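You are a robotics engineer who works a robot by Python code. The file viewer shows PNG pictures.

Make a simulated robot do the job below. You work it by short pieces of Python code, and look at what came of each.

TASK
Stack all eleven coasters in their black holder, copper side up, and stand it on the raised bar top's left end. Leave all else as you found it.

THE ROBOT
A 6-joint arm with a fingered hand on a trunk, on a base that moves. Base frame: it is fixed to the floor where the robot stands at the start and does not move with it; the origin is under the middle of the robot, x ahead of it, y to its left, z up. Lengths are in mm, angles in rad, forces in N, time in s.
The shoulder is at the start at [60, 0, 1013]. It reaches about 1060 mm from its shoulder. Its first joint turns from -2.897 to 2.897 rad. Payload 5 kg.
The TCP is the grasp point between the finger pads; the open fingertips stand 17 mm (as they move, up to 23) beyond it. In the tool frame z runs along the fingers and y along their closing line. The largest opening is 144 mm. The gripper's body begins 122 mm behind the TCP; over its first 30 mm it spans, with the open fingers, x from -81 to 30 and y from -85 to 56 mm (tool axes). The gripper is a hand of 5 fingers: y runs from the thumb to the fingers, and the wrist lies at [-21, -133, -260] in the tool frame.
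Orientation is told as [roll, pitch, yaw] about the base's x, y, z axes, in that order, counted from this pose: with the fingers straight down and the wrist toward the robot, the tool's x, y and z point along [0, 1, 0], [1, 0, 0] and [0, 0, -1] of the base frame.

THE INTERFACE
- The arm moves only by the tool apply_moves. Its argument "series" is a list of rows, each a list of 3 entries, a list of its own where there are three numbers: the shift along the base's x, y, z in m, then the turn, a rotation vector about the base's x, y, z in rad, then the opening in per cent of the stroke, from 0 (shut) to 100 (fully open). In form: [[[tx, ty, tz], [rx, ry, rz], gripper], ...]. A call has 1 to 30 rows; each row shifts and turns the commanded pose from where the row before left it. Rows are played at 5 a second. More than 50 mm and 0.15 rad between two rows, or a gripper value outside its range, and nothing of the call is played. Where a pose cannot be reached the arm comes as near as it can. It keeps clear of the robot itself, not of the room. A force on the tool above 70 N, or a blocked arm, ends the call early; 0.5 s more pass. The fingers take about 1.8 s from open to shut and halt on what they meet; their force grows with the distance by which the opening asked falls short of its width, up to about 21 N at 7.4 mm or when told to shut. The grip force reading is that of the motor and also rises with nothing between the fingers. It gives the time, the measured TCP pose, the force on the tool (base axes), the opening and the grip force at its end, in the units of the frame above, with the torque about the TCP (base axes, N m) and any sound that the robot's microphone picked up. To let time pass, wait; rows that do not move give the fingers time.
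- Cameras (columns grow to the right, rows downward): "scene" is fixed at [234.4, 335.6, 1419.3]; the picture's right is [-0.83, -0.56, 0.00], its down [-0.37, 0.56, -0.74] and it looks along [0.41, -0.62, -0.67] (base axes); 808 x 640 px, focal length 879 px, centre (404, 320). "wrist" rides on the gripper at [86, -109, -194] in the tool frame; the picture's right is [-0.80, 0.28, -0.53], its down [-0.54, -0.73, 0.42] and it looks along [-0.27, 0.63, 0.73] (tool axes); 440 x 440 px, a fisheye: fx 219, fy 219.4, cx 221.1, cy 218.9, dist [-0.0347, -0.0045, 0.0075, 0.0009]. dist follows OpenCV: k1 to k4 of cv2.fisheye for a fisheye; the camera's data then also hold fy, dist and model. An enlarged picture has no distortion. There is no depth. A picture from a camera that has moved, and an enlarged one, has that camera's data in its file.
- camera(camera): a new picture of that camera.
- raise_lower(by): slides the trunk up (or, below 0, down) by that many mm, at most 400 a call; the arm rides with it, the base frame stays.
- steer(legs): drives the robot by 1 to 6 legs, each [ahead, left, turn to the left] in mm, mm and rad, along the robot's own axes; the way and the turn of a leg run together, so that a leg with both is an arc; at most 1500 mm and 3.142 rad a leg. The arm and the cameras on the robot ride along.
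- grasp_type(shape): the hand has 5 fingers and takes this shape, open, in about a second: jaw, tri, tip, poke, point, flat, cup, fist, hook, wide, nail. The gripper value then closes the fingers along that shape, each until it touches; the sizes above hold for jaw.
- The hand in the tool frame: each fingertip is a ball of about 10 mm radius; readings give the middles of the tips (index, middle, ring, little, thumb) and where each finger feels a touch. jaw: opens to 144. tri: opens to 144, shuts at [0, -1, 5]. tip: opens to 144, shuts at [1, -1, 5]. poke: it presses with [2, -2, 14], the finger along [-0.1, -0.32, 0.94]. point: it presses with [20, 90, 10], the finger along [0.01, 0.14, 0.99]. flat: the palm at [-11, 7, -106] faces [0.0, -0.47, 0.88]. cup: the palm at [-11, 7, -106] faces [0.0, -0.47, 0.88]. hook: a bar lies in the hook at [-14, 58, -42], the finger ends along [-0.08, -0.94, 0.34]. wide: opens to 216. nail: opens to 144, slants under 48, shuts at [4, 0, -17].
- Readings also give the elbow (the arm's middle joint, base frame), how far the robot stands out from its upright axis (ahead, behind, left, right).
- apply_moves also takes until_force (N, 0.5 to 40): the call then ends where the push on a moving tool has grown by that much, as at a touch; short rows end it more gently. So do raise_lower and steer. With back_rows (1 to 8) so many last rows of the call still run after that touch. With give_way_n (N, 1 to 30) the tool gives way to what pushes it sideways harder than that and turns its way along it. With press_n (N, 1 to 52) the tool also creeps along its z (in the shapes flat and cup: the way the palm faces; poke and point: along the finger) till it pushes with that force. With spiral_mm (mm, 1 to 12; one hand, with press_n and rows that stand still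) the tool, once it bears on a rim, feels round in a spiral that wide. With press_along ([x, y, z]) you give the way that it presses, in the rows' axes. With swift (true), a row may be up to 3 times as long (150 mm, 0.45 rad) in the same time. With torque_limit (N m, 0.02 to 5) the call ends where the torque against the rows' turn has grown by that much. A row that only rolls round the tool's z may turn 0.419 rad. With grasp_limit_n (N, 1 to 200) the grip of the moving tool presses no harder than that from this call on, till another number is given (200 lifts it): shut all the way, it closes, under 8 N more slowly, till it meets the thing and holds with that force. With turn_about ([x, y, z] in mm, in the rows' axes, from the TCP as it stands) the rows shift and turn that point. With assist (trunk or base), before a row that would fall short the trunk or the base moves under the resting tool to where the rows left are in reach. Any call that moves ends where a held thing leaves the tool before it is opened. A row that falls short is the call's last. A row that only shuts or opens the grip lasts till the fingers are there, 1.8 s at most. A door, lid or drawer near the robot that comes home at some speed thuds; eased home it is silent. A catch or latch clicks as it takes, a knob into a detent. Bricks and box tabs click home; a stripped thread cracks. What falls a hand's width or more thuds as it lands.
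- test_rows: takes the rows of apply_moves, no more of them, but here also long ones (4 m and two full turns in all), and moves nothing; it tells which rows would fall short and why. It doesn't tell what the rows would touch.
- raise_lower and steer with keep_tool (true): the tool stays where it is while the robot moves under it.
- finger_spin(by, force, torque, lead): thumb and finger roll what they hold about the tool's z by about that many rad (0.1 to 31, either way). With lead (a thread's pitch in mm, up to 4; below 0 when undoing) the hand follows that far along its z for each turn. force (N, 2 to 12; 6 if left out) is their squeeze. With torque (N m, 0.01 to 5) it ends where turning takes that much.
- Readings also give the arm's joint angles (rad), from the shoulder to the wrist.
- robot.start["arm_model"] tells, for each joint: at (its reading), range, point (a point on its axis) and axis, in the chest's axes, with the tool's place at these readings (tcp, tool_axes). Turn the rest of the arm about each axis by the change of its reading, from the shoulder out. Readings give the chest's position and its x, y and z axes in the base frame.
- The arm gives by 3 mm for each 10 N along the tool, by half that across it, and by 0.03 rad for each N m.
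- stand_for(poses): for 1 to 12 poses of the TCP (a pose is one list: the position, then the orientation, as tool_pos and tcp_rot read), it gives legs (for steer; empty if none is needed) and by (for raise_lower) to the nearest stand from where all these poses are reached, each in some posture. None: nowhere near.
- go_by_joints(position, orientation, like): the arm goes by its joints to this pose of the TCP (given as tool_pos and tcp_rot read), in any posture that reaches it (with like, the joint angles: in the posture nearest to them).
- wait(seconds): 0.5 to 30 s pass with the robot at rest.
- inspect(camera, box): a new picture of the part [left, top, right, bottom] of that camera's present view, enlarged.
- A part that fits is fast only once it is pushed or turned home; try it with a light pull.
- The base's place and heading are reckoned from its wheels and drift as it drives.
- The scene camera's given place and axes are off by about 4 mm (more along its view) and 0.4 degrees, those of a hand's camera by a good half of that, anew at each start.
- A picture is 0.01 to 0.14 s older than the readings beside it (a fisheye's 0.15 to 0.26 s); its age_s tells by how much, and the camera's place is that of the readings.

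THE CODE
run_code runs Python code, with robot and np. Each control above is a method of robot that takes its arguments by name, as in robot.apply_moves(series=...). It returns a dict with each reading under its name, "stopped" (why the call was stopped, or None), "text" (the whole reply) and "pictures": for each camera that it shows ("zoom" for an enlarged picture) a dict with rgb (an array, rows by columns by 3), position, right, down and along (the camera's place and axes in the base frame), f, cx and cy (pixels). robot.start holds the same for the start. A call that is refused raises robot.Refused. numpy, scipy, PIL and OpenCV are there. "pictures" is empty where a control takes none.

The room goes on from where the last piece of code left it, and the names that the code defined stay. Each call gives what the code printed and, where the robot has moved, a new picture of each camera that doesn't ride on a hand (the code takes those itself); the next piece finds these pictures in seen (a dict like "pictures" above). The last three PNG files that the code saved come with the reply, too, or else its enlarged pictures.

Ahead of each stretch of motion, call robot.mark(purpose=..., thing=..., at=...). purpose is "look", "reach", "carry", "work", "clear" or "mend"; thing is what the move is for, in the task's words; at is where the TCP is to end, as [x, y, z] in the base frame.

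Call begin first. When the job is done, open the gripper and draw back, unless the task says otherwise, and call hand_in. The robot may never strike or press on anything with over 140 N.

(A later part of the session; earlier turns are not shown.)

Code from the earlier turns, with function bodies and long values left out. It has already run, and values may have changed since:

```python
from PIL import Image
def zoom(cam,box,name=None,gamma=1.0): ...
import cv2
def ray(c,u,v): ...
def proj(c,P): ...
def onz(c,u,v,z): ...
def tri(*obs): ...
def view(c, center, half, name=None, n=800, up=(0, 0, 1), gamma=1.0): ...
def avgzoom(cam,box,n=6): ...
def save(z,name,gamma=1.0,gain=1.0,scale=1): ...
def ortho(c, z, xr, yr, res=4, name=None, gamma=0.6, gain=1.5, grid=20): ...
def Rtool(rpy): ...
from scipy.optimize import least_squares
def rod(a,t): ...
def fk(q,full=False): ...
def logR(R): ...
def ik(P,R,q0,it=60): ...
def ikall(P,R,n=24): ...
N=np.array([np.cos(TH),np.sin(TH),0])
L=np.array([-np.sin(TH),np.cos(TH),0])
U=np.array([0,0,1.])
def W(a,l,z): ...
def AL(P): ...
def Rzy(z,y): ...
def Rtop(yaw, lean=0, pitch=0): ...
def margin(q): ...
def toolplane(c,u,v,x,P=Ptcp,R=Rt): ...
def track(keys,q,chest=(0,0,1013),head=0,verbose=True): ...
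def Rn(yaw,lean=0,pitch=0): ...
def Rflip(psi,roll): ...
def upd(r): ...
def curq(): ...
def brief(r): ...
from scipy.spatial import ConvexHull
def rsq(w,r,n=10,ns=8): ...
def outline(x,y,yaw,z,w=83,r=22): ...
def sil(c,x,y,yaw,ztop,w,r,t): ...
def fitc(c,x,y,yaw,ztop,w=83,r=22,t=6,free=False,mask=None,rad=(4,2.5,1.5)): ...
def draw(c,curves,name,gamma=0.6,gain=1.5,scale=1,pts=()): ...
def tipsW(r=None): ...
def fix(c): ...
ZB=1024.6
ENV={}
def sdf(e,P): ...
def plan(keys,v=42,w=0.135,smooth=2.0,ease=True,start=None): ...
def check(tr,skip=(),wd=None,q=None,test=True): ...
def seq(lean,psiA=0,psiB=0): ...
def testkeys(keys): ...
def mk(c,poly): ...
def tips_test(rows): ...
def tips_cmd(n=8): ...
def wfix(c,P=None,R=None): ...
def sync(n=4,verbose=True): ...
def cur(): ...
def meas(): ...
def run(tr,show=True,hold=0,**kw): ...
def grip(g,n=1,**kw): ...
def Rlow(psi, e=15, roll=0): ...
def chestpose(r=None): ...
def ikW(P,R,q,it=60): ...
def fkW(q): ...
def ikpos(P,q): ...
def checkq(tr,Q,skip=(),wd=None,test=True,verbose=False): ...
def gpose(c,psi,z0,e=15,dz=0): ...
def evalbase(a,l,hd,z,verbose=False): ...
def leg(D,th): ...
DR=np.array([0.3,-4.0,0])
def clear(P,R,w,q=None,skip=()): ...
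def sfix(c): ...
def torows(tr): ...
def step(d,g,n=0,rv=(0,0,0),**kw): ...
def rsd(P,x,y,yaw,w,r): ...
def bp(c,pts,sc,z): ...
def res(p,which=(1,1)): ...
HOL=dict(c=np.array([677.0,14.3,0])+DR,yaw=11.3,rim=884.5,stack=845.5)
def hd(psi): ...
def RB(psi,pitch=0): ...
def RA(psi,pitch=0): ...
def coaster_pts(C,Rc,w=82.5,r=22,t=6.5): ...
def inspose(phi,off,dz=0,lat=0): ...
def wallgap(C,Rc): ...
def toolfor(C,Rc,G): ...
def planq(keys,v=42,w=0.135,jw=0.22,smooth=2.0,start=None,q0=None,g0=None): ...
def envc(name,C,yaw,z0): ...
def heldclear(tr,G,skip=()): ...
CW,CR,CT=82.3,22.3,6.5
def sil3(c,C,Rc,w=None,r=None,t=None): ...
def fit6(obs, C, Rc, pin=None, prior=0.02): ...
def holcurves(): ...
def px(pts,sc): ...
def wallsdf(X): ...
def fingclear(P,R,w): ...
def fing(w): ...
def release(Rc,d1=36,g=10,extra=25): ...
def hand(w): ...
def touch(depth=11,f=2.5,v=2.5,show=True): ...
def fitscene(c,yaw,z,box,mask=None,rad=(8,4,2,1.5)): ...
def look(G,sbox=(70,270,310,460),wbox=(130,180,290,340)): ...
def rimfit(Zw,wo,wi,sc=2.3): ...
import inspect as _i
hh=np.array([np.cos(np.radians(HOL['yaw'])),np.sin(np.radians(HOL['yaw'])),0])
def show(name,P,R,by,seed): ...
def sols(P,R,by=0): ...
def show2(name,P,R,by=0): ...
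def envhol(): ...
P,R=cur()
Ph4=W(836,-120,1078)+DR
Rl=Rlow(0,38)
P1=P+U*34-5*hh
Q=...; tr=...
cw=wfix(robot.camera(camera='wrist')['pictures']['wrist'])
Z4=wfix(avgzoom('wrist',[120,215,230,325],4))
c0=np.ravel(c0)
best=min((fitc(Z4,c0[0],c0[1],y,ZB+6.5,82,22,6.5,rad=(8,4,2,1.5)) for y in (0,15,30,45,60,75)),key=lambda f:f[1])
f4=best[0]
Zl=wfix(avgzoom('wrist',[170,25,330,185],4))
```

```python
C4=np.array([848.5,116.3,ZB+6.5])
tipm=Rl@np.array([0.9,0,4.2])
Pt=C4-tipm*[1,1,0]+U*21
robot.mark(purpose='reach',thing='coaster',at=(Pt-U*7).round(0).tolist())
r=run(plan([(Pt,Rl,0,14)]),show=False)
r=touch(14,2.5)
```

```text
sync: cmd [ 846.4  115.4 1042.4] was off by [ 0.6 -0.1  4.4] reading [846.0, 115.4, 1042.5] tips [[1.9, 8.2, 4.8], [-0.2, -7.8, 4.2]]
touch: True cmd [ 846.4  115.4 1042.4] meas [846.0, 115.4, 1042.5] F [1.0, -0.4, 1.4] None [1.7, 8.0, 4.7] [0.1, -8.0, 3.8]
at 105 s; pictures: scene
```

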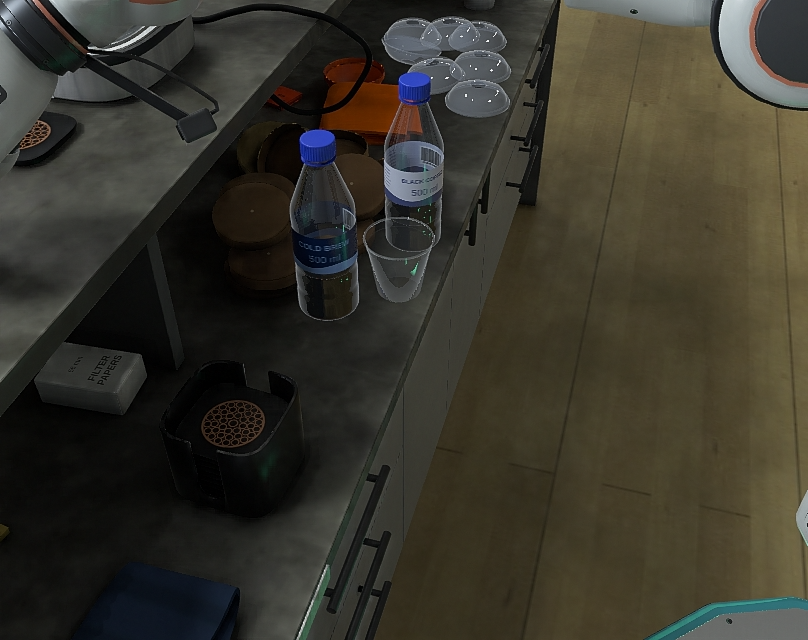

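```python
print(r['text'][:1500])
Z4=wfix(avgzoom('wrist',[150,195,260,305],4))
ZB=1022.3
draw(Z4,[outline(C4[0],C4[1],10,ZB+6.5,82,22)[0]],'z1.png',0.7,1.3,1.6)
Zs=sfix(avgzoom('scene',[0,130,270,440],4))
im=ortho(Zs,ZB,(600,800),(-150,150),3,'z2.png',0.6,1.8,grid=0)
draw(Zs,[np.array([W(669,l,ZB) for l in range(-350,-20,4)])+DR,np.array([W(669,l,ZB-31) for l in range(-350,-20,4)])+DR]+holcurves(),'z2.png',0.6,1.8,1.5)
```

```text
clock: 105.1
tool_pos: [846.0, 115.4, 1042.5]
tcp_rot: [-0.908, -0.001, 1.869]
contact_force: [1.0, -0.4, 1.4]
ft_torque: [0.01, 0.0, 0.02]
width: 0.2
finger_force: 9.3
shape: tip
fingertips: [[1.7, 8.0, 4.7], [-11.6, -3.1, -83.1], [-34.8, -6.0, -92.9], [-51.9, -7.3, -100.1], [0.1, -8.0, 3.8]]
joint angles: [0.414, 0.771, 0.0, 0.941, -1.876, -0.979, 0.991]
elbow: [304.0, -176.7, 1238.3]
joints allow a turn about the tool's z of: [3.491, -0.349]
trunk travel left (down, up): [-422.0, 168.0]
robot x, y, heading: [-9.9, -283.0, 0.67]
stands out: [940.0, 319.0, 319.0, 345.0]
chest position: [-7.3, -282.3, 1012.4]
chest axes: [[0.7824, 0.6227, -0.0016], [-0.6227, 0.7824, 0.0003], [0.0015, 0.0007, 1.0]]
stopped in row 6: the force on the tool changed by as much as was asked; the commanded pose now lies on the row's line, as far along as the tool got
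at 105 s; pictures: z1.png, z2.png
```

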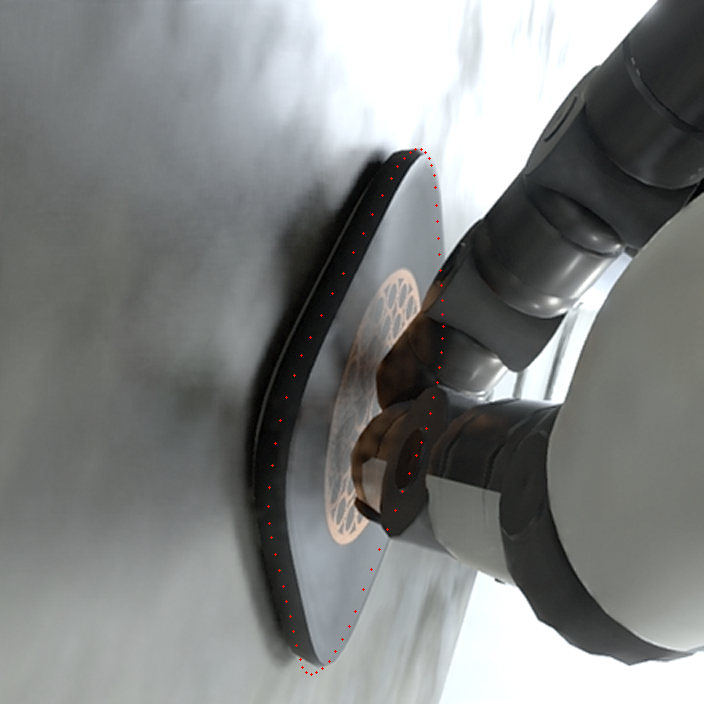

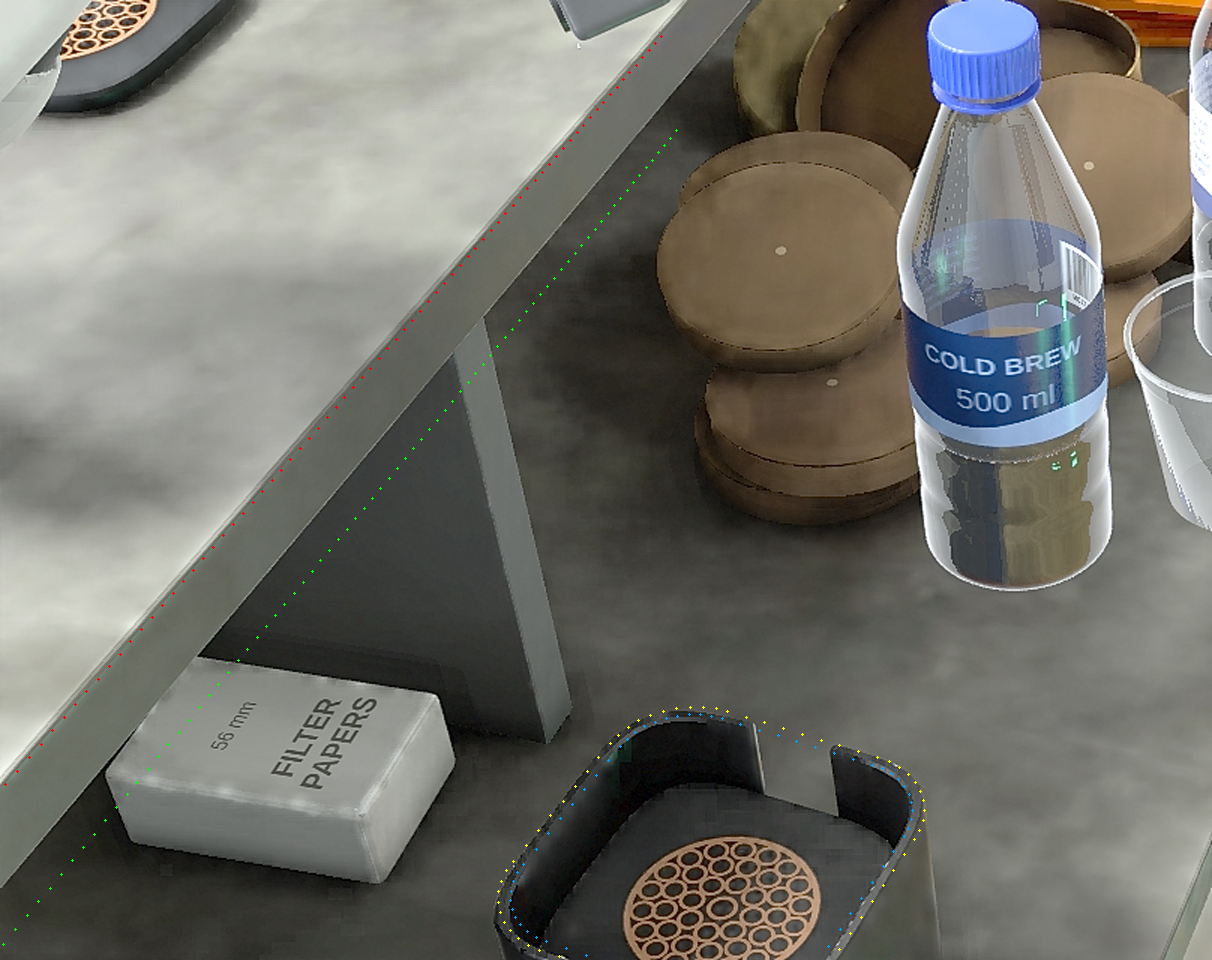

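```python
ZB=1023.5;ENV['bar']=('box',(669,-1500,1000),(1100,1500,ZB))
P,R=cur();D=(W(697,-172,0)-C4)*[1,1,0]
robot.mark(purpose='work',thing='coaster',at=(P+D).round(0).tolist())
tr=plan([(P+D,R,0,16)],smooth=3)
tr=[tr[0],tr[0]]+tr
r=run(tr,hold=1,press_n=4,press_along=[0,0,-1]);print(r['text'].split('\n')[-1])
sync(2)
Zs=sfix(avgzoom('scene',[30,170,200,330],3));Z4=wfix(avgzoom('wrist',[150,195,260,305],4))
cv=[outline(*(C4+D)[:2],10,ZB+6.5,82,22)[0],np.array([W(669,l,ZB) for l in range(-350,-20,4)])+DR]
draw(Zs,cv,'z1.png',0.6,1.6,1);draw(Z4,cv,'z2.png',0.7,1.3,1.6)
```

```text
stopped None
  clock 108.5
  tool_pos [714.8, 42.0, 1041.3]
  tcp_rot [-0.911, -0.003, 1.87]
  contact_force [1.1, 0.8, 6.0]
  ft_torque [0.11, -0.14, -0.02]
  width 0.2
  finger_force 8.6
  fingertips [[1.7, 8.0, 4.7], [-11.6, -3.1, -83.1], [-34.8, -6.0, -92.9], [-51.9, -7.3, -100.1], [0.1, -8.0, 3.8]]
  joint angles [0.48, 0.314, 0.0, 1.646, -1.667, -0.916, 0.62]
  chest position [-6.7, -282.7, 1013.8]
  joints allow a turn about the tool's z of [3.84, -1.571]
  AL [ 695.  -172.5 1041.3]
  meas-cmd [ 0.2 -0.2 -1.1] [ 0.004 -0.002 -0.003]
chest axes: [[0.7824, 0.6227, -0.0009], [-0.6227, 0.7824, 0.0001], [0.0007, 0.0005, 1.0]]
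sync: cmd [ 714.4   41.6 1040.5] was off by [-0.2 -0.6 -1.9] reading [714.8, 42.0, 1041.3] tips [[1.9, 8.0, 4.8], [-0.1, -8.0, 4.2]]
at 108 s; pictures: scene, z1.png, z2.png
```

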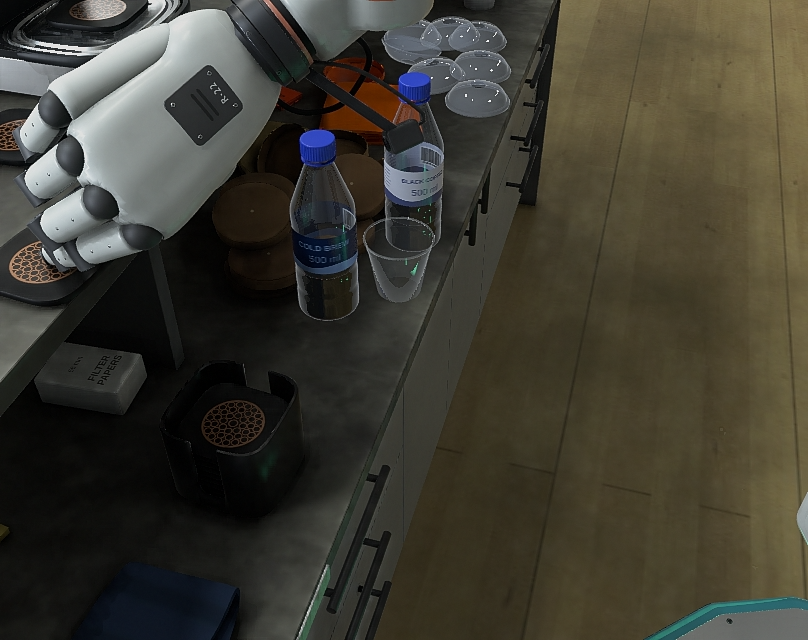

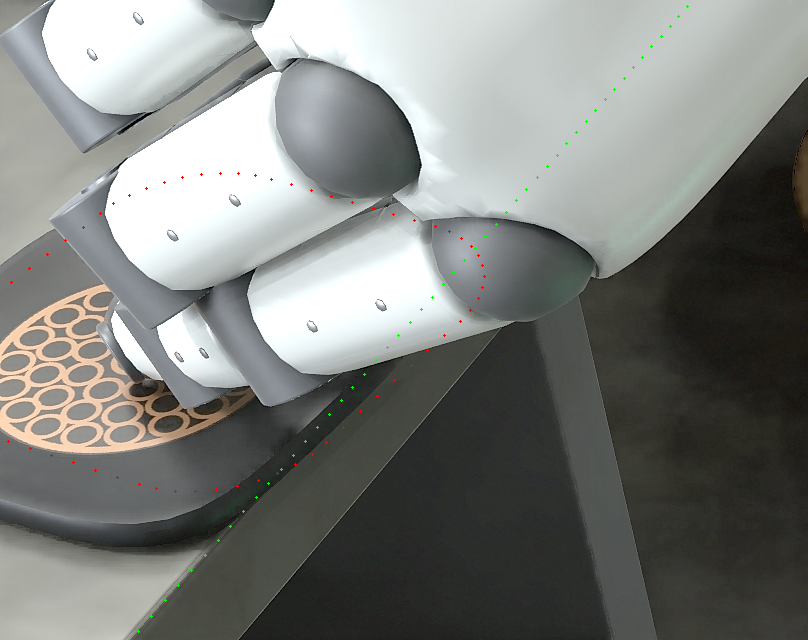

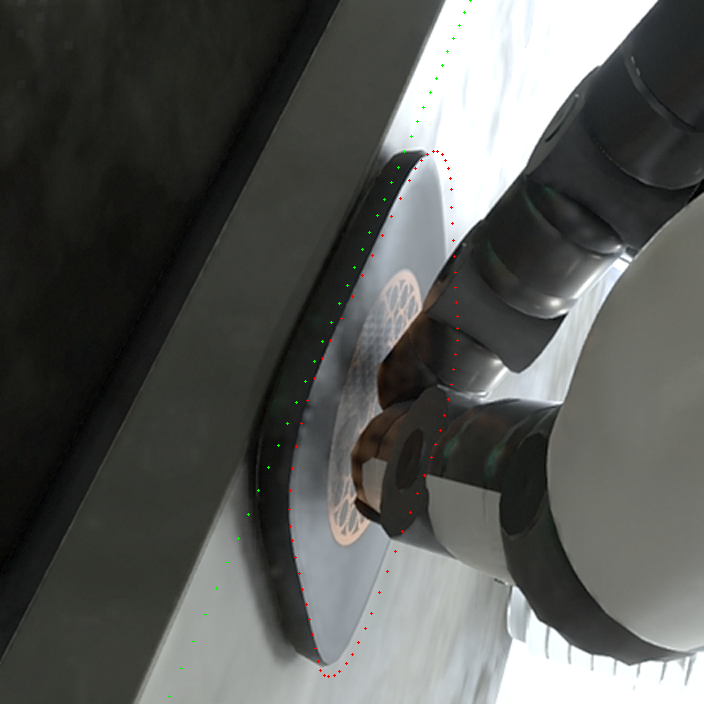

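```python
Zs=sfix(avgzoom('scene',[0,205,150,345],4))
def orthoAL(c,z,ar,lr,res=4,name=None,gamma=0.6,gain=1.5,grid=10):
    a_=np.arange(ar[1],ar[0],-1/res);l_=np.arange(lr[1],lr[0],-1/res);Lg,Ag=np.meshgrid(l_,a_)
    X=Ag.ravel()[:,None]*N+Lg.ravel()[:,None]*L+z*U
    q=proj(c,X).astype(np.float32)
    im=cv2.remap(c['rgb'].astype(np.float32),q[:,0].reshape(Ag.shape),q[:,1].reshape(Ag.shape),cv2.INTER_CUBIC)
    im=(255*np.clip(gain*im/255,0,1)**gamma).astype(np.uint8).copy();ov=im.copy()
    for x in range(int(np.ceil(ar[0]/grid)*grid),int(ar[1]),grid):
        v=int((ar[1]-x)*res);cv2.line(ov,(0,v),(im.shape[1],v),(0,255,255),1)
        for o in (im,ov):cv2.putText(o,str(x),(2,v-2),0,0.4,(255,255,0),1)
    for y in range(int(np.ceil(lr[0]/grid)*grid),int(lr[1]),grid):
        u=int((lr[1]-y)*res);cv2.line(ov,(u,0),(u,im.shape[0]),(0,255,255),1)
        for o in (im,ov):cv2.putText(o,str(y),(u+2,12),0,0.35,(255,255,0),1)
    im=cv2.addWeighted(im,0.8,ov,0.2,0)
    if name: Image.fromarray(im).save(name)
    return im
orthoAL(Zs,ZB+6.5,(635,765),(-230,-100),6,'z1.png',0.55,1.8)
orthoAL(Z4,ZB+6.5,(635,765),(-230,-100),6,'z2.png',0.7,1.3)
```

```text
at 108 s; pictures: z1.png, z2.png
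```

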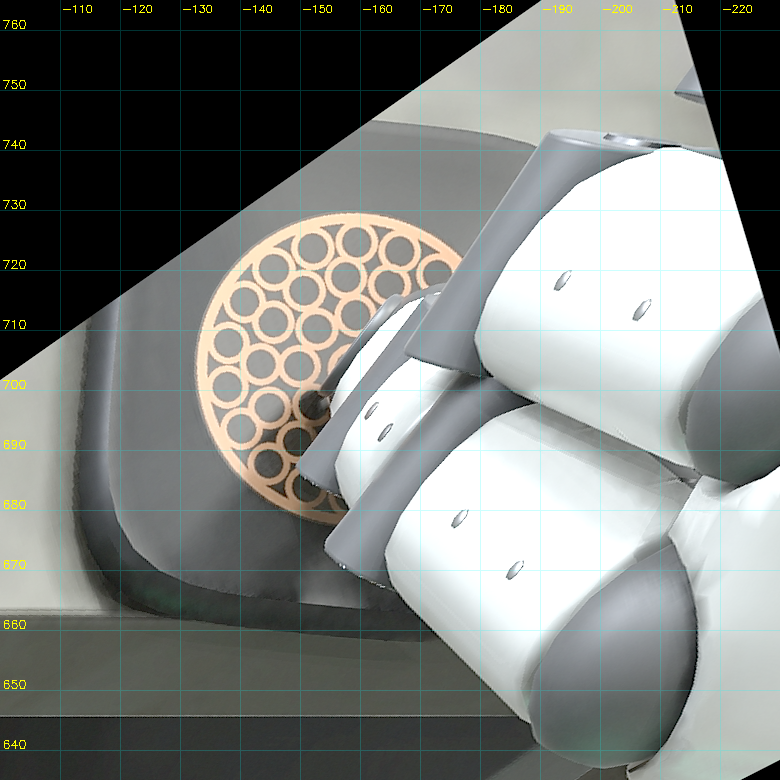

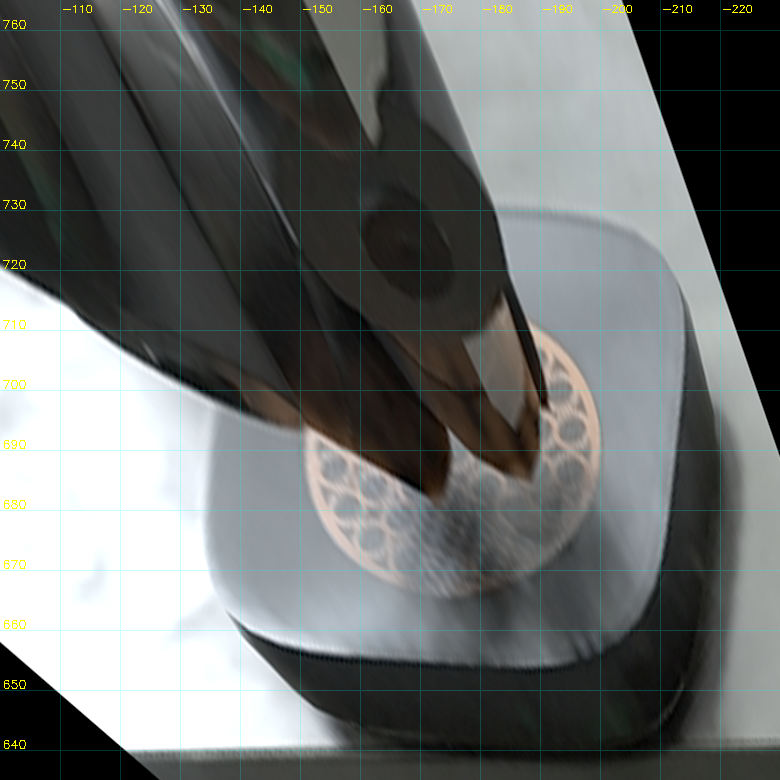

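```python
P,R=cur();D=-22*N
robot.mark(purpose='work',thing='coaster',at=(P+D).round(0).tolist())
r=run(plan([(P+D+U*0.3,R,0,8)]),hold=2)
Zs=sfix(avgzoom('scene',[20,205,170,345],4));Z4=wfix(avgzoom('wrist',[150,195,260,305],4))
orthoAL(Zs,ZB+6.5,(620,750),(-230,-100),6,'z1.png',0.55,1.8)
orthoAL(Z4,1027,(620,750),(-230,-100),6,'z2.png',0.7,1.3)
```

```text
stopped None
  clock 109.9
  tool_pos [693.4, 34.3, 1041.9]
  tcp_rot [-0.909, -0.003, 1.87]
  contact_force [1.3, 0.7, 4.7]
  ft_torque [0.05, -0.04, -0.05]
  width 0.2
  finger_force 9.1
  fingertips [[1.7, 8.0, 4.7], [-11.6, -3.1, -83.1], [-34.8, -6.0, -92.9], [-51.9, -7.3, -100.1], [0.1, -8.0, 3.8]]
  joint angles [0.485, 0.255, 0.0, 1.724, -1.651, -0.915, 0.593]
  chest position [-6.8, -282.8, 1013.8]
  mean force [1.2, 0.14, 4.89]
  joints allow a turn about the tool's z of [3.84, -1.571]
  AL [ 672.2 -173.5 1041.9]
  meas-cmd [ 0.  -0.8  1.1] [ 0.003 -0.    -0.003]
at 110 s; pictures: scene, z1.png, z2.png
```

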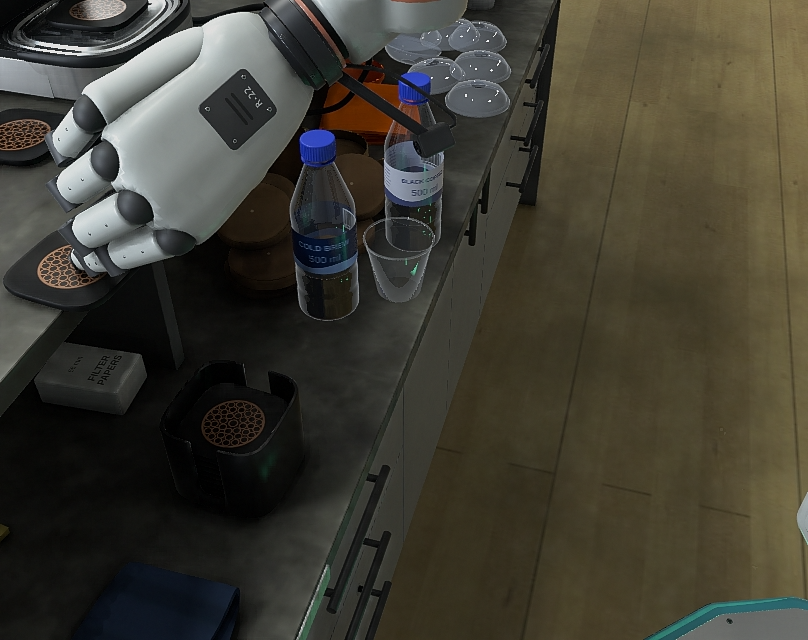

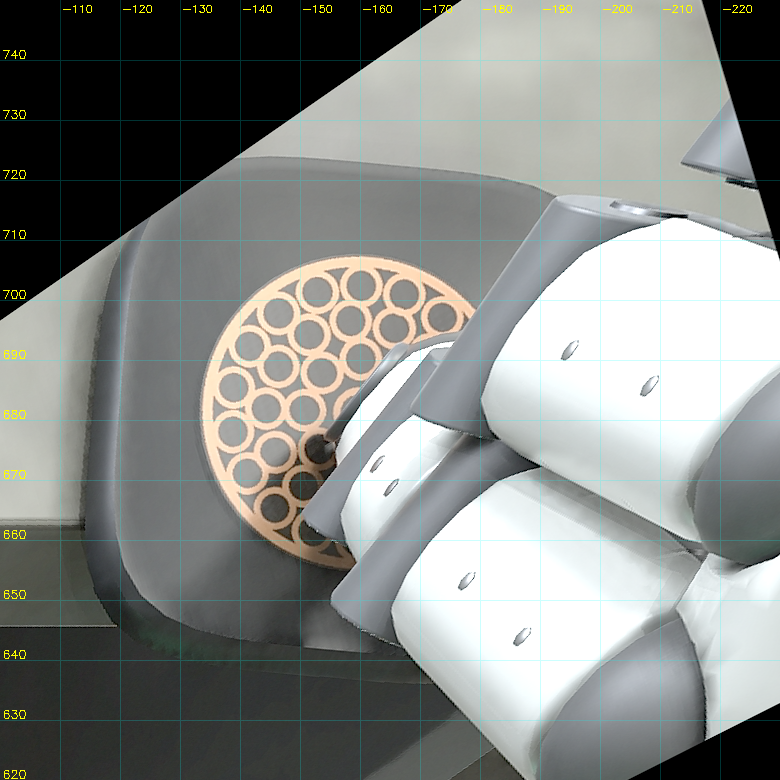

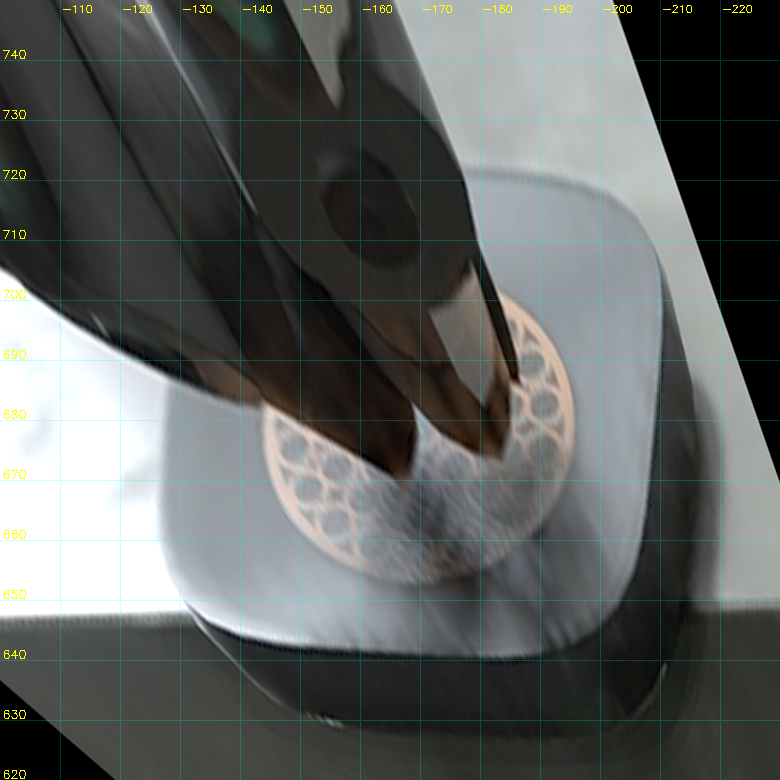

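```python
C4=W(680.5,-165,1028)
envc('c4',C4,13.3,1021.5);ENV['bar']=('box',(669,-1500,999),(1100,1500,1022.5))
P,R=cur()
Ra4=RA(-4,15);Ppre=W(618,-161,1029)
print(sols(Ppre,Ra4))
tr,Q=planq([dict(P=P+U*12,R=R,g=0,v=12),dict(P=Ppre,R=Ra4,g=22,seed=[0.24,0.4,2.25,0.8,-2.0,0.6],via=[(0.3,W(648,-170,1066)),(0.6,W(618,-165,1058)),(0.85,W(610,-162,1036))])])
checkq(tr,Q,verbose=True)
print([clear(P,R,max(5,g*1.44),q)['c4'] for (P,R,g),q in zip(tr,Q)])
```

```text
[array([ 0.146,  0.393,  2.325,  0.873, -1.88 ,  0.481]), array([0.146, 0.393, 2.325, 2.814, 1.879, 2.422])]
    0 [ 672.5 -172.7 1040.8] [ 0.49  0.26  1.73 -1.66 -0.92  0.59] z [ 0.79 -0.   -0.62] y [ 0.  1. -0.]
    1 [ 672.5 -172.7 1043.9] [ 0.49  0.25  1.72 -1.66 -0.92  0.61] z [ 0.79 -0.   -0.62] y [-0.  1.  0.]
    2 [ 671.3 -172.5 1050.5] [ 0.49  0.25  1.72 -1.64 -0.94  0.62] z [ 0.79  0.01 -0.62] y [0.01 1.   0.03]
    3 [ 667.7 -171.8 1056.2] [ 0.52  0.24  1.75 -1.53 -0.98  0.63] z [ 0.78  0.06 -0.62] y [0.03 0.99 0.13]
    4 [ 663.1 -171.2 1060. ] [ 0.54  0.24  1.79 -1.38 -1.04  0.62] z [ 0.78  0.11 -0.62] y [0.06 0.96 0.26]
    5 [ 658.2 -170.5 1062.9] [ 0.57  0.24  1.84 -1.22 -1.1   0.61] z [ 0.78  0.16 -0.6 ] y [0.1  0.92 0.38]
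    6 [ 653.4 -169.8 1064.8] [ 0.58  0.24  1.89 -1.08 -1.15  0.6 ] z [ 0.79  0.21 -0.58] y [0.13 0.86 0.49]
    7 [ 647.9 -168.9 1065.7] [ 0.59  0.23  1.96 -0.92 -1.21  0.59] z [ 0.8   0.25 -0.55] y [0.17 0.79 0.59]
    8 [ 641.5 -167.9 1065.5] [ 0.59  0.23  2.03 -0.76 -1.27  0.58] z [ 0.81  0.27 -0.51] y [0.2  0.7  0.69]
    9 [ 634.4 -166.7 1064.4] [ 0.58  0.23  2.1  -0.59 -1.33  0.57] z [ 0.83  0.29 -0.48] y [0.23 0.6  0.76]
    10 [ 626.7 -165.3 1062.5] [ 0.55  0.23  2.18 -0.41 -1.4   0.56] z [ 0.85  0.29 -0.44] y [0.26 0.49 0.83]
    11 [ 620.3 -163.9 1059.6] [ 0.51  0.23  2.25 -0.21 -1.48  0.55] z [ 0.88  0.27 -0.39] y [0.28 0.38 0.88]
    12 [ 616.  -162.8 1054.5] [ 0.46  0.24  2.31 -0.   -1.55  0.53] z [ 0.9   0.23 -0.36] y [0.29 0.27 0.92]
    13 [ 612.9 -162.  1046.6] [ 0.39  0.27  2.35  0.22 -1.64  0.52] z [ 0.93  0.18 -0.33] y [0.3  0.17 0.94]
    14 [ 611.5 -161.6 1038.9] [ 0.31  0.3   2.37  0.44 -1.72  0.51] z [ 0.95  0.11 -0.31] y [0.3  0.09 0.95]
    15 [ 613.7 -161.4 1033.5] [ 0.23  0.34  2.36  0.66 -1.8   0.49] z [ 0.96  0.03 -0.28] y [0.28 0.03 0.96]
    16 [ 616.6 -161.2 1030.1] [ 0.17  0.38  2.34  0.82 -1.86  0.48] z [ 0.96 -0.04 -0.27] y [ 0.27 -0.01  0.96]
    17 [ 618. -161. 1029.] [ 0.15  0.39  2.33  0.87 -1.88  0.48] z [ 0.96 -0.07 -0.26] y [ 0.26 -0.02  0.97]
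rows 17 rot 1.76 max step 9 mm 0.135 rad q_end [ 0.15  0.39  2.33  0.87 -1.88  0.48] margin 0.20 min|q6| 0.92
 clear {'c4': (-1.2, 'ttip', 0), 'bar': (4.3, 'ttip', 0)}
 test: every row is in reach
[(-1.2, 'ttip'), (2.0, 'ttip'), (8.1, 'ttip'), (12.5, 'ttip'), (14.6, 'ttip'), (15.8, 'ttip'), (15.8, 'ttip'), (14.6, 'ttip'), (12.4, 'ttip'), (10.0, 'ttip'), (10.1, 'ttip'), (12.4, 'ttip'), (14.6, 'ttip'), (17.8, 'ttip'), (20.3, 'ttip'), (20.0, 'itip'), (16.8, 'itip'), (15.6, 'itip')]
at 110 s; pictures: scene
```

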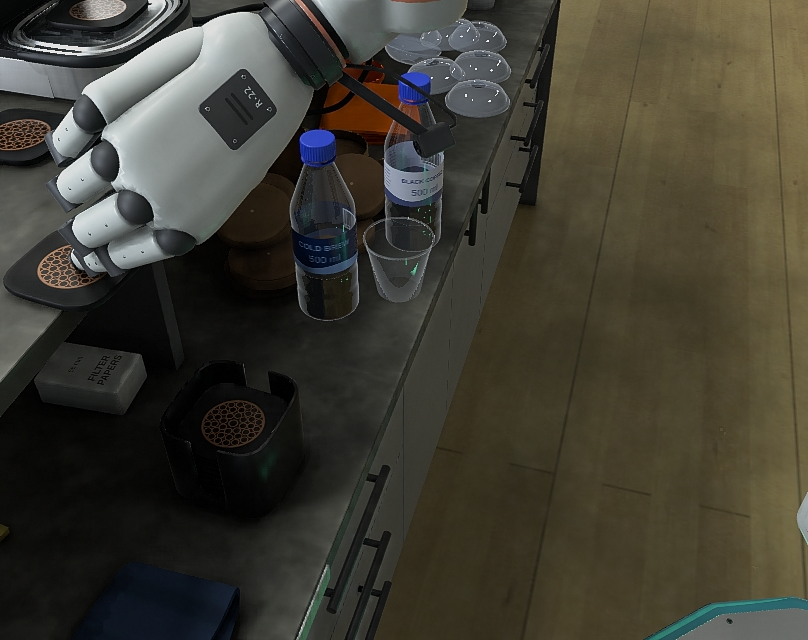

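```python
def lateopen(tr,i0,g1,g0=0):
    n=len(tr)-1
    return [(P,R,g0 if i<=i0 else g0+(g1-g0)*min(1,(i-i0)/max(1,n-i0-2))) for i,(P,R,g) in enumerate(tr)]
tr,Q=planq([dict(P=P+U*12,R=R,g=0,v=12),dict(P=Ppre,R=Ra4,g=22,seed=[0.24,0.4,2.25,0.8,-2.0,0.6],via=[(0.3,W(646,-170,1067)),(0.6,W(616,-165,1059)),(0.85,W(610,-162,1036))])])
tr=lateopen(tr,9,22)
checkq(tr,Q)
print([clear(P,R,max(5,g*1.44),q)['c4'][0] for (P,R,g),q in zip(tr,Q)])
robot.mark(purpose='reach',thing='coaster',at=Ppre.round(0).tolist())
r=run(tr,hold=2)
P,R=cur();tips=[(P+R@np.array(r['fingertips'][i]),9) for i in (0,4)]
Zs=sfix(avgzoom('scene',[0,200,210,370],4));Zw=wfix(avgzoom('wrist',[130,180,290,340],4))
cv=[outline(*W(681.5,-159.2,0)[:2],13.3,1030,82,22)[0],outline(*W(679.5,-169.5,0)[:2],13.3,1027,82,22)[0]]
draw(Zs,cv,'z1.png',0.6,1.6,1.3,pts=tips);draw(Zw,cv,'z2.png',0.6,1.6,1.2,pts=tips)
```

```text
rows 17 rot 1.76 max step 9 mm 0.135 rad q_end [ 0.15  0.39  2.33  0.87 -1.88  0.48] margin 0.20 min|q6| 0.92
 clear {'c4': (-1.2, 'ttip', 0), 'bar': (4.3, 'ttip', 0)}
 test: every row is in reach
[-1.2, 2.0, 8.2, 12.8, 15.1, 16.7, 17.3, 16.9, 15.6, 14.5, 15.2, 15.8, 16.1, 18.1, 20.4, 21.0, 17.1, 15.6]
  stopped None
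  clock 113.8
  tool_pos [635.7, 30.3, 1028.8]
  tcp_rot [-0.013, -1.311, 0.24]
  contact_force [-0.2, -0.1, 0.8]
  ft_torque [-0.01, 0.01, -0.02]
  width 30.5
  finger_force 0.1
  fingertips [[0.0, 25.3, 6.0], [-12.2, -4.6, -67.7], [-35.5, -9.6, -77.9], [-51.8, -10.4, -87.7], [0.0, -26.8, 4.3]]
  joint angles [0.143, 0.391, 0.0, 2.325, 0.878, -1.881, 0.476]
  chest position [-6.9, -282.5, 1013.8]
  mean force [-0.15, 0.08, 0.64]
  joints allow a turn about the tool's z of [3.142, -2.793]
  AL [ 616.  -160.1 1028.8]
  meas-cmd [-2.2  0.2 -0.2] [-0.003 -0.003 -0.005]
at 114 s; pictures: scene, z1.png, z2.png
```

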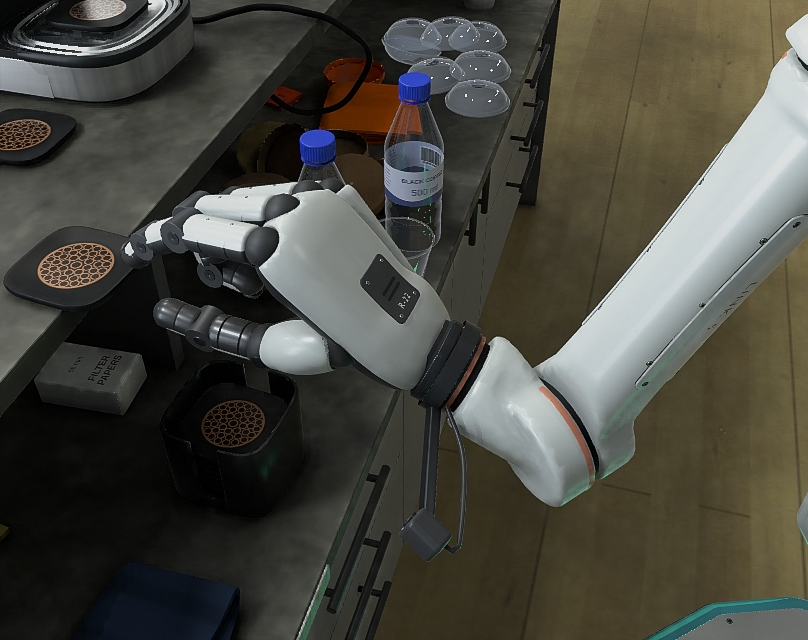

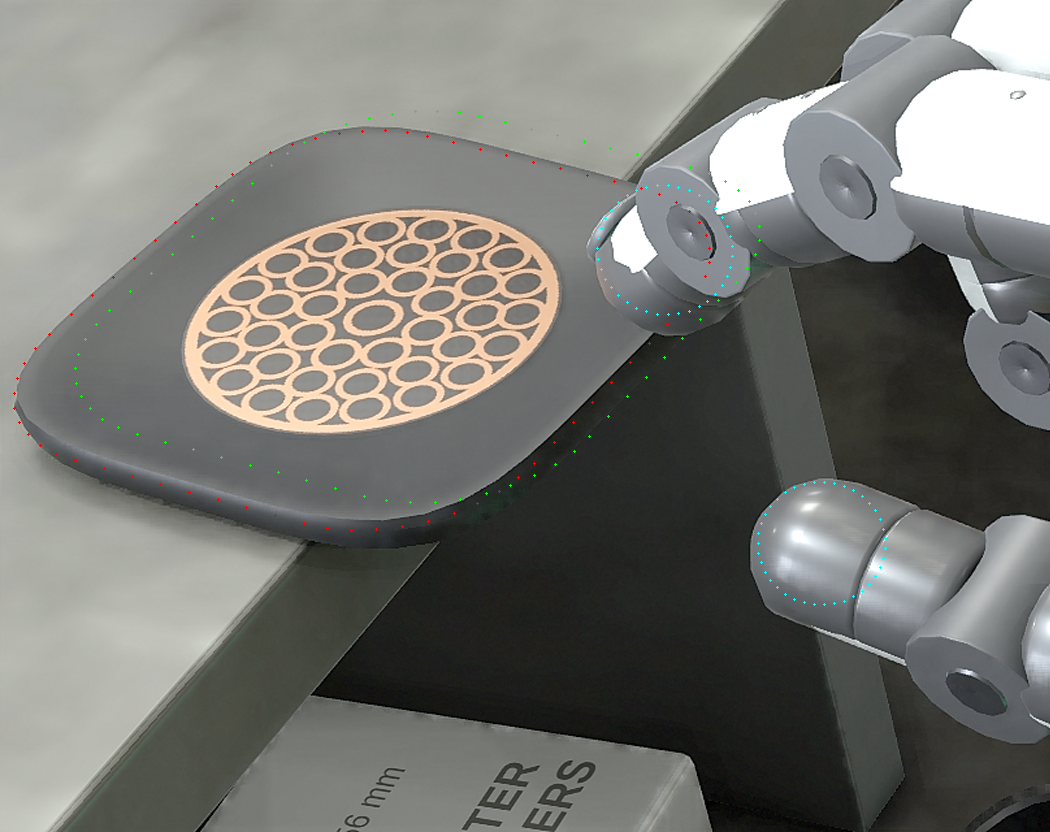

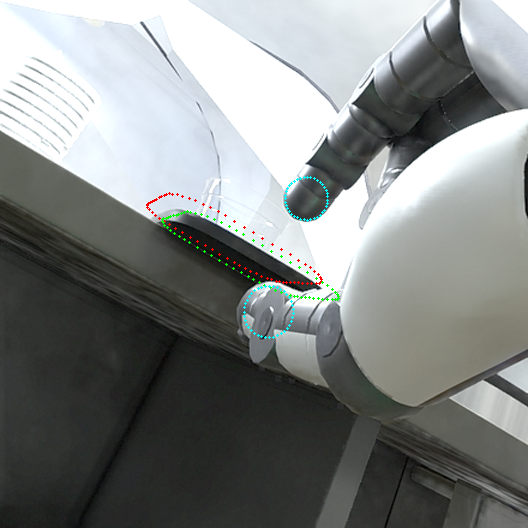

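```python
Zw=wfix(avgzoom('wrist',[170,225,250,305],5))
draw(Zw,[],'z2.png',0.7,1.4,2)
Zs2=sfix(avgzoom('scene',[0,215,150,335],4))
for z in (1024,1027,1030):
    c0=W(681.5+(1030-z)*0.92,-159.2-(1030-z)*1.04,0)
    print(z,AL(c0))
```

```text
1024 [ 687.  -165.4    0. ]
1027 [ 684.3 -162.3    0. ]
1030 [ 681.5 -159.2    0. ]
at 114 s; pictures: z2.png
```

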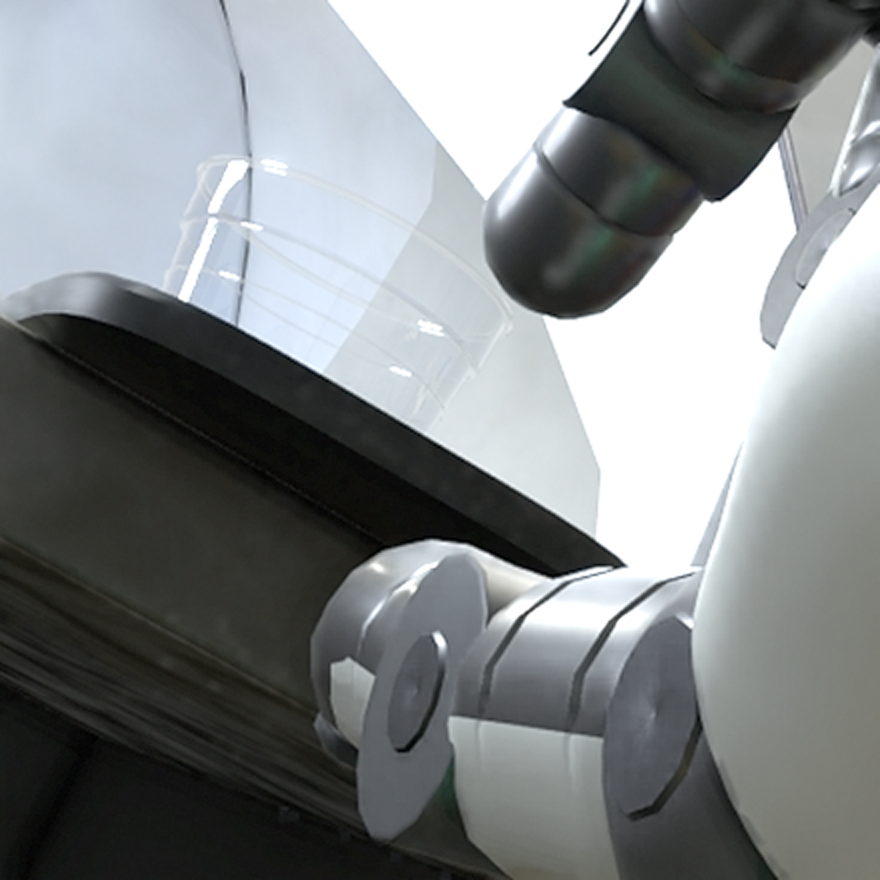

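```python
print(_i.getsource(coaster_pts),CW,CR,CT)
def fitflat(obs,C,yaw):
    def Rz_(y): return rod(U,np.radians(y))
    def dist(c,uv,C,Rc):
        X=coaster_pts(C,Rc,CW,CR,CT-1);q=proj(c,X);h=ConvexHull(q);eq=h.equations
        return (uv@eq[:,:2].T+eq[:,2]).max(1)*np.dot(C-c['position'],c['along'])/c['f']
    s=least_squares(lambda p:np.concatenate([dist(c,np.array(uv,float),C+p[:3],Rz_(yaw+p[3])) for c,uv in obs]),np.zeros(4),loss='soft_l1',f_scale=0.4)
    print('res',s.fun.round(1));return C+s.x[:3],yaw+s.x[3]
ow=px([(8,298),(40,281),(85,272),(130,281),(200,310),(300,362),(400,420),(500,482),(590,540),(620,562)],2)
os_=px([(17,392),(30,358),(100,286),(180,210),(250,158),(320,132),(380,127),(460,138),(560,162),(630,182),(30,435),(70,471),(150,500),(250,532),(340,547),(420,543)],1.3)
Cc,yw=fitflat([(Zw,ow),(Zs,os_)],W(684,-162,1024),13.3);print(AL(Cc),yw)
Rc_=rod(U,np.radians(yw));draw(Zw,[coaster_pts(Cc,Rc_)],'z2.png',0.7,1.4,2);draw(Zs,[coaster_pts(Cc,Rc_)],'z1.png',0.6,1.6,1.3)
```

```text
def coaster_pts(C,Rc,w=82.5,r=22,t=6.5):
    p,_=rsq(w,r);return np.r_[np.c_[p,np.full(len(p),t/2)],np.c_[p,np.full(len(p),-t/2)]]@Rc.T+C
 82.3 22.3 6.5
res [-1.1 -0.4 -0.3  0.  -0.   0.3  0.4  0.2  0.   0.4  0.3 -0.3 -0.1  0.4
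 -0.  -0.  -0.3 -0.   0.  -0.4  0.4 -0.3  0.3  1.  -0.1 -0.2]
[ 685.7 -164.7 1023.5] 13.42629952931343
at 114 s; pictures: z2.png, z1.png
```

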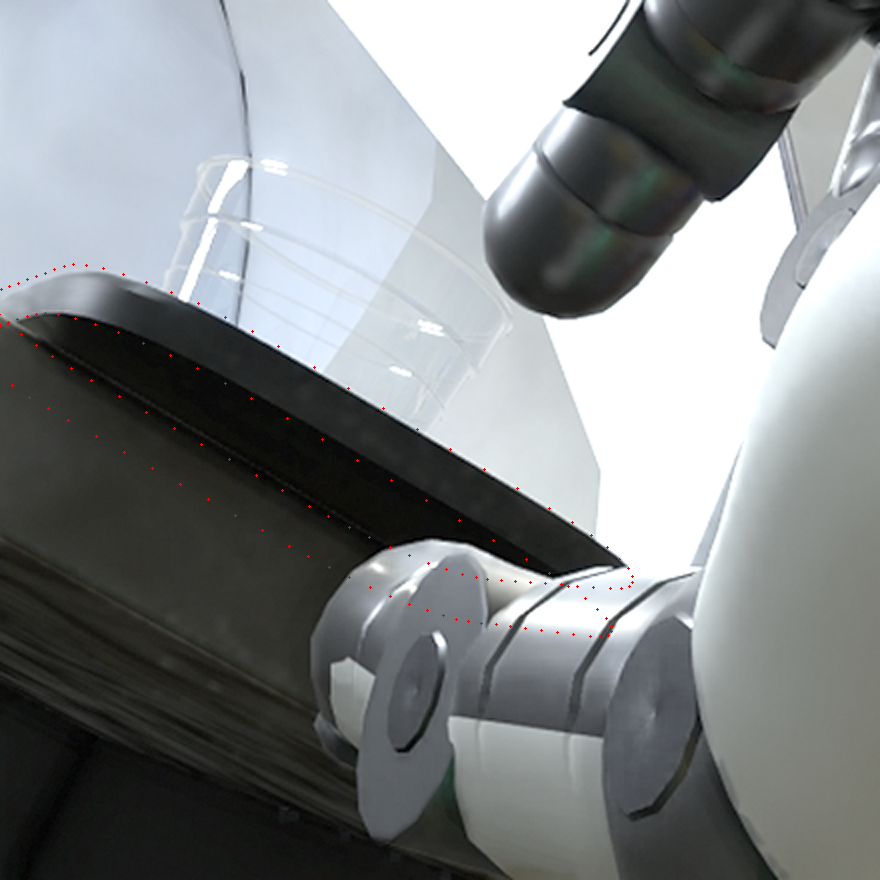

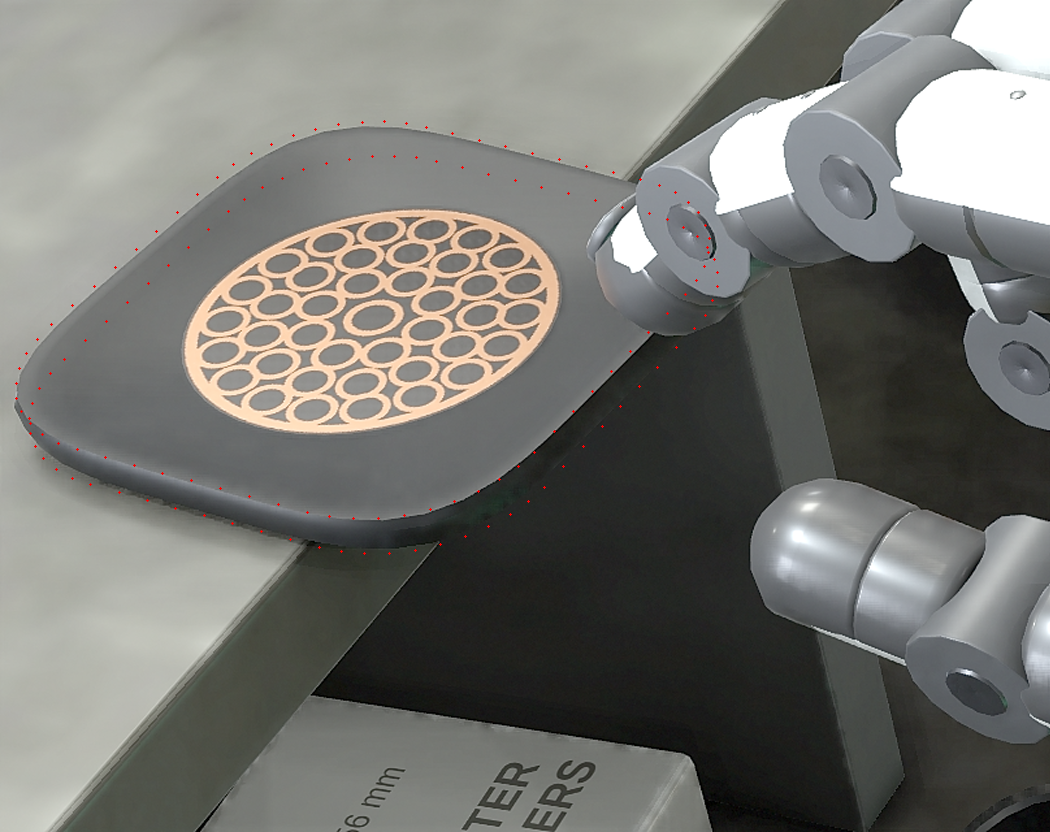

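```python
ZB=1020.8;ENV['bar']=('box',(671,-1500,997),(1100,1500,1021))
Pg=W(657,-163.3,1025.3)
robot.mark(purpose='reach',thing='coaster',at=Pg.round(0).tolist())
r=run(plan([(W(632,-162,1026),Ra4,22,14),(Pg,Ra4,15,10)]),show=False)
r=grip(0,1,grasp_limit_n=14);brief(r)
P,R=cur();G4=(R.T@(Cc-P),R.T@Rc_)
Zs=sfix(avgzoom('scene',[0,200,210,370],4));draw(Zs,[coaster_pts(Cc,Rc_)],'z1.png',0.6,1.6,1.3)
```

```text
stopped None
  clock 117.0
  tool_pos [676.3, 38.8, 1026.1]
  tcp_rot [-0.013, -1.315, 0.243]
  contact_force [0.7, 0.4, 2.1]
  ft_torque [0.1, -0.11, -0.01]
  width 3.3
  finger_force 13.8
  fingertips [[1.9, 10.0, 5.9], [-12.3, -4.6, -75.0], [-34.6, -9.8, -87.0], [-51.1, -10.0, -95.1], [-0.4, -14.3, 3.8]]
  joint angles [0.173, 0.468, 0.0, 2.204, 0.82, -1.819, 0.449]
  chest position [-6.8, -282.4, 1013.8]
  mean force [0.17, 0.16, 0.47]
  touch [[1.8, 3.4, 8.1], None, None, None, [-0.9, -4.8, 1.8]]
  joints allow a turn about the tool's z of [2.967, -2.793]
  AL [ 657.2 -164.1 1026.1]
at 117 s; pictures: scene, z1.png
```

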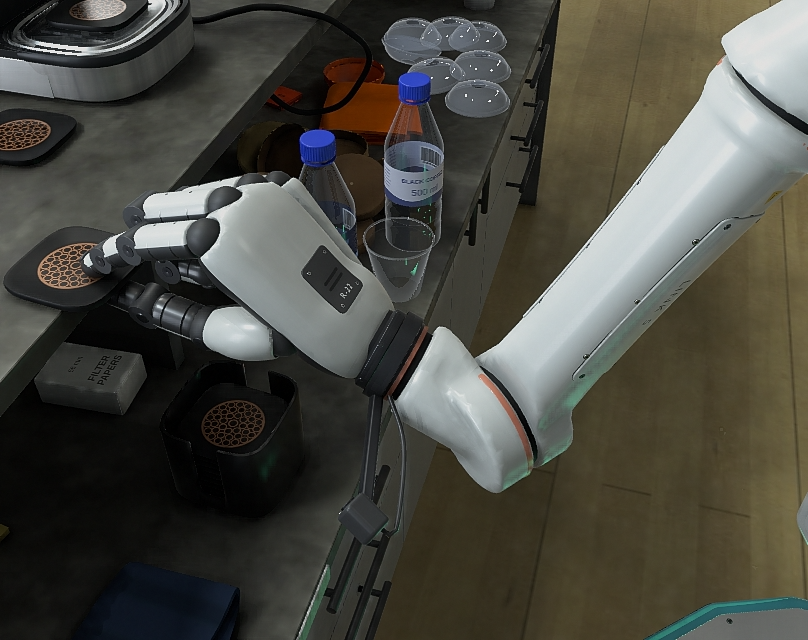

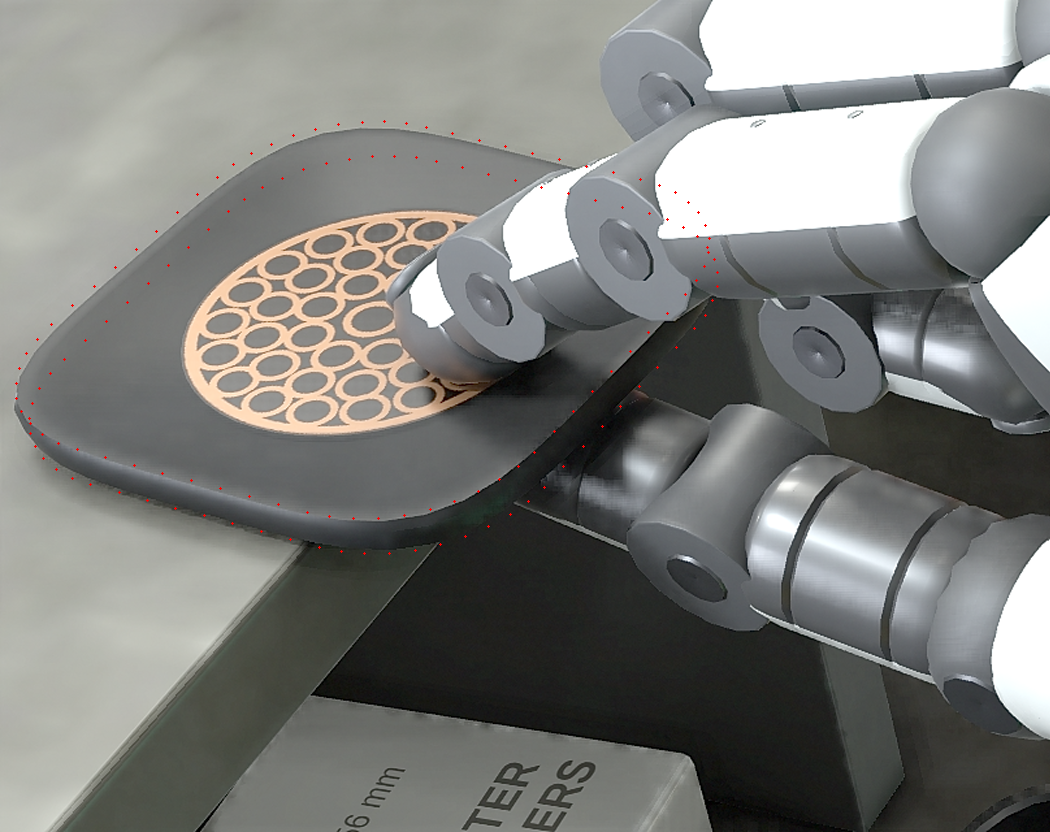

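```python
Zh=sfix(avgzoom('scene',[140,350,325,500],5))
draw(Zh,holcurves(),'z1.png',0.5,2.6,1.5)
```

```text
at 117 s; pictures: z1.png
```

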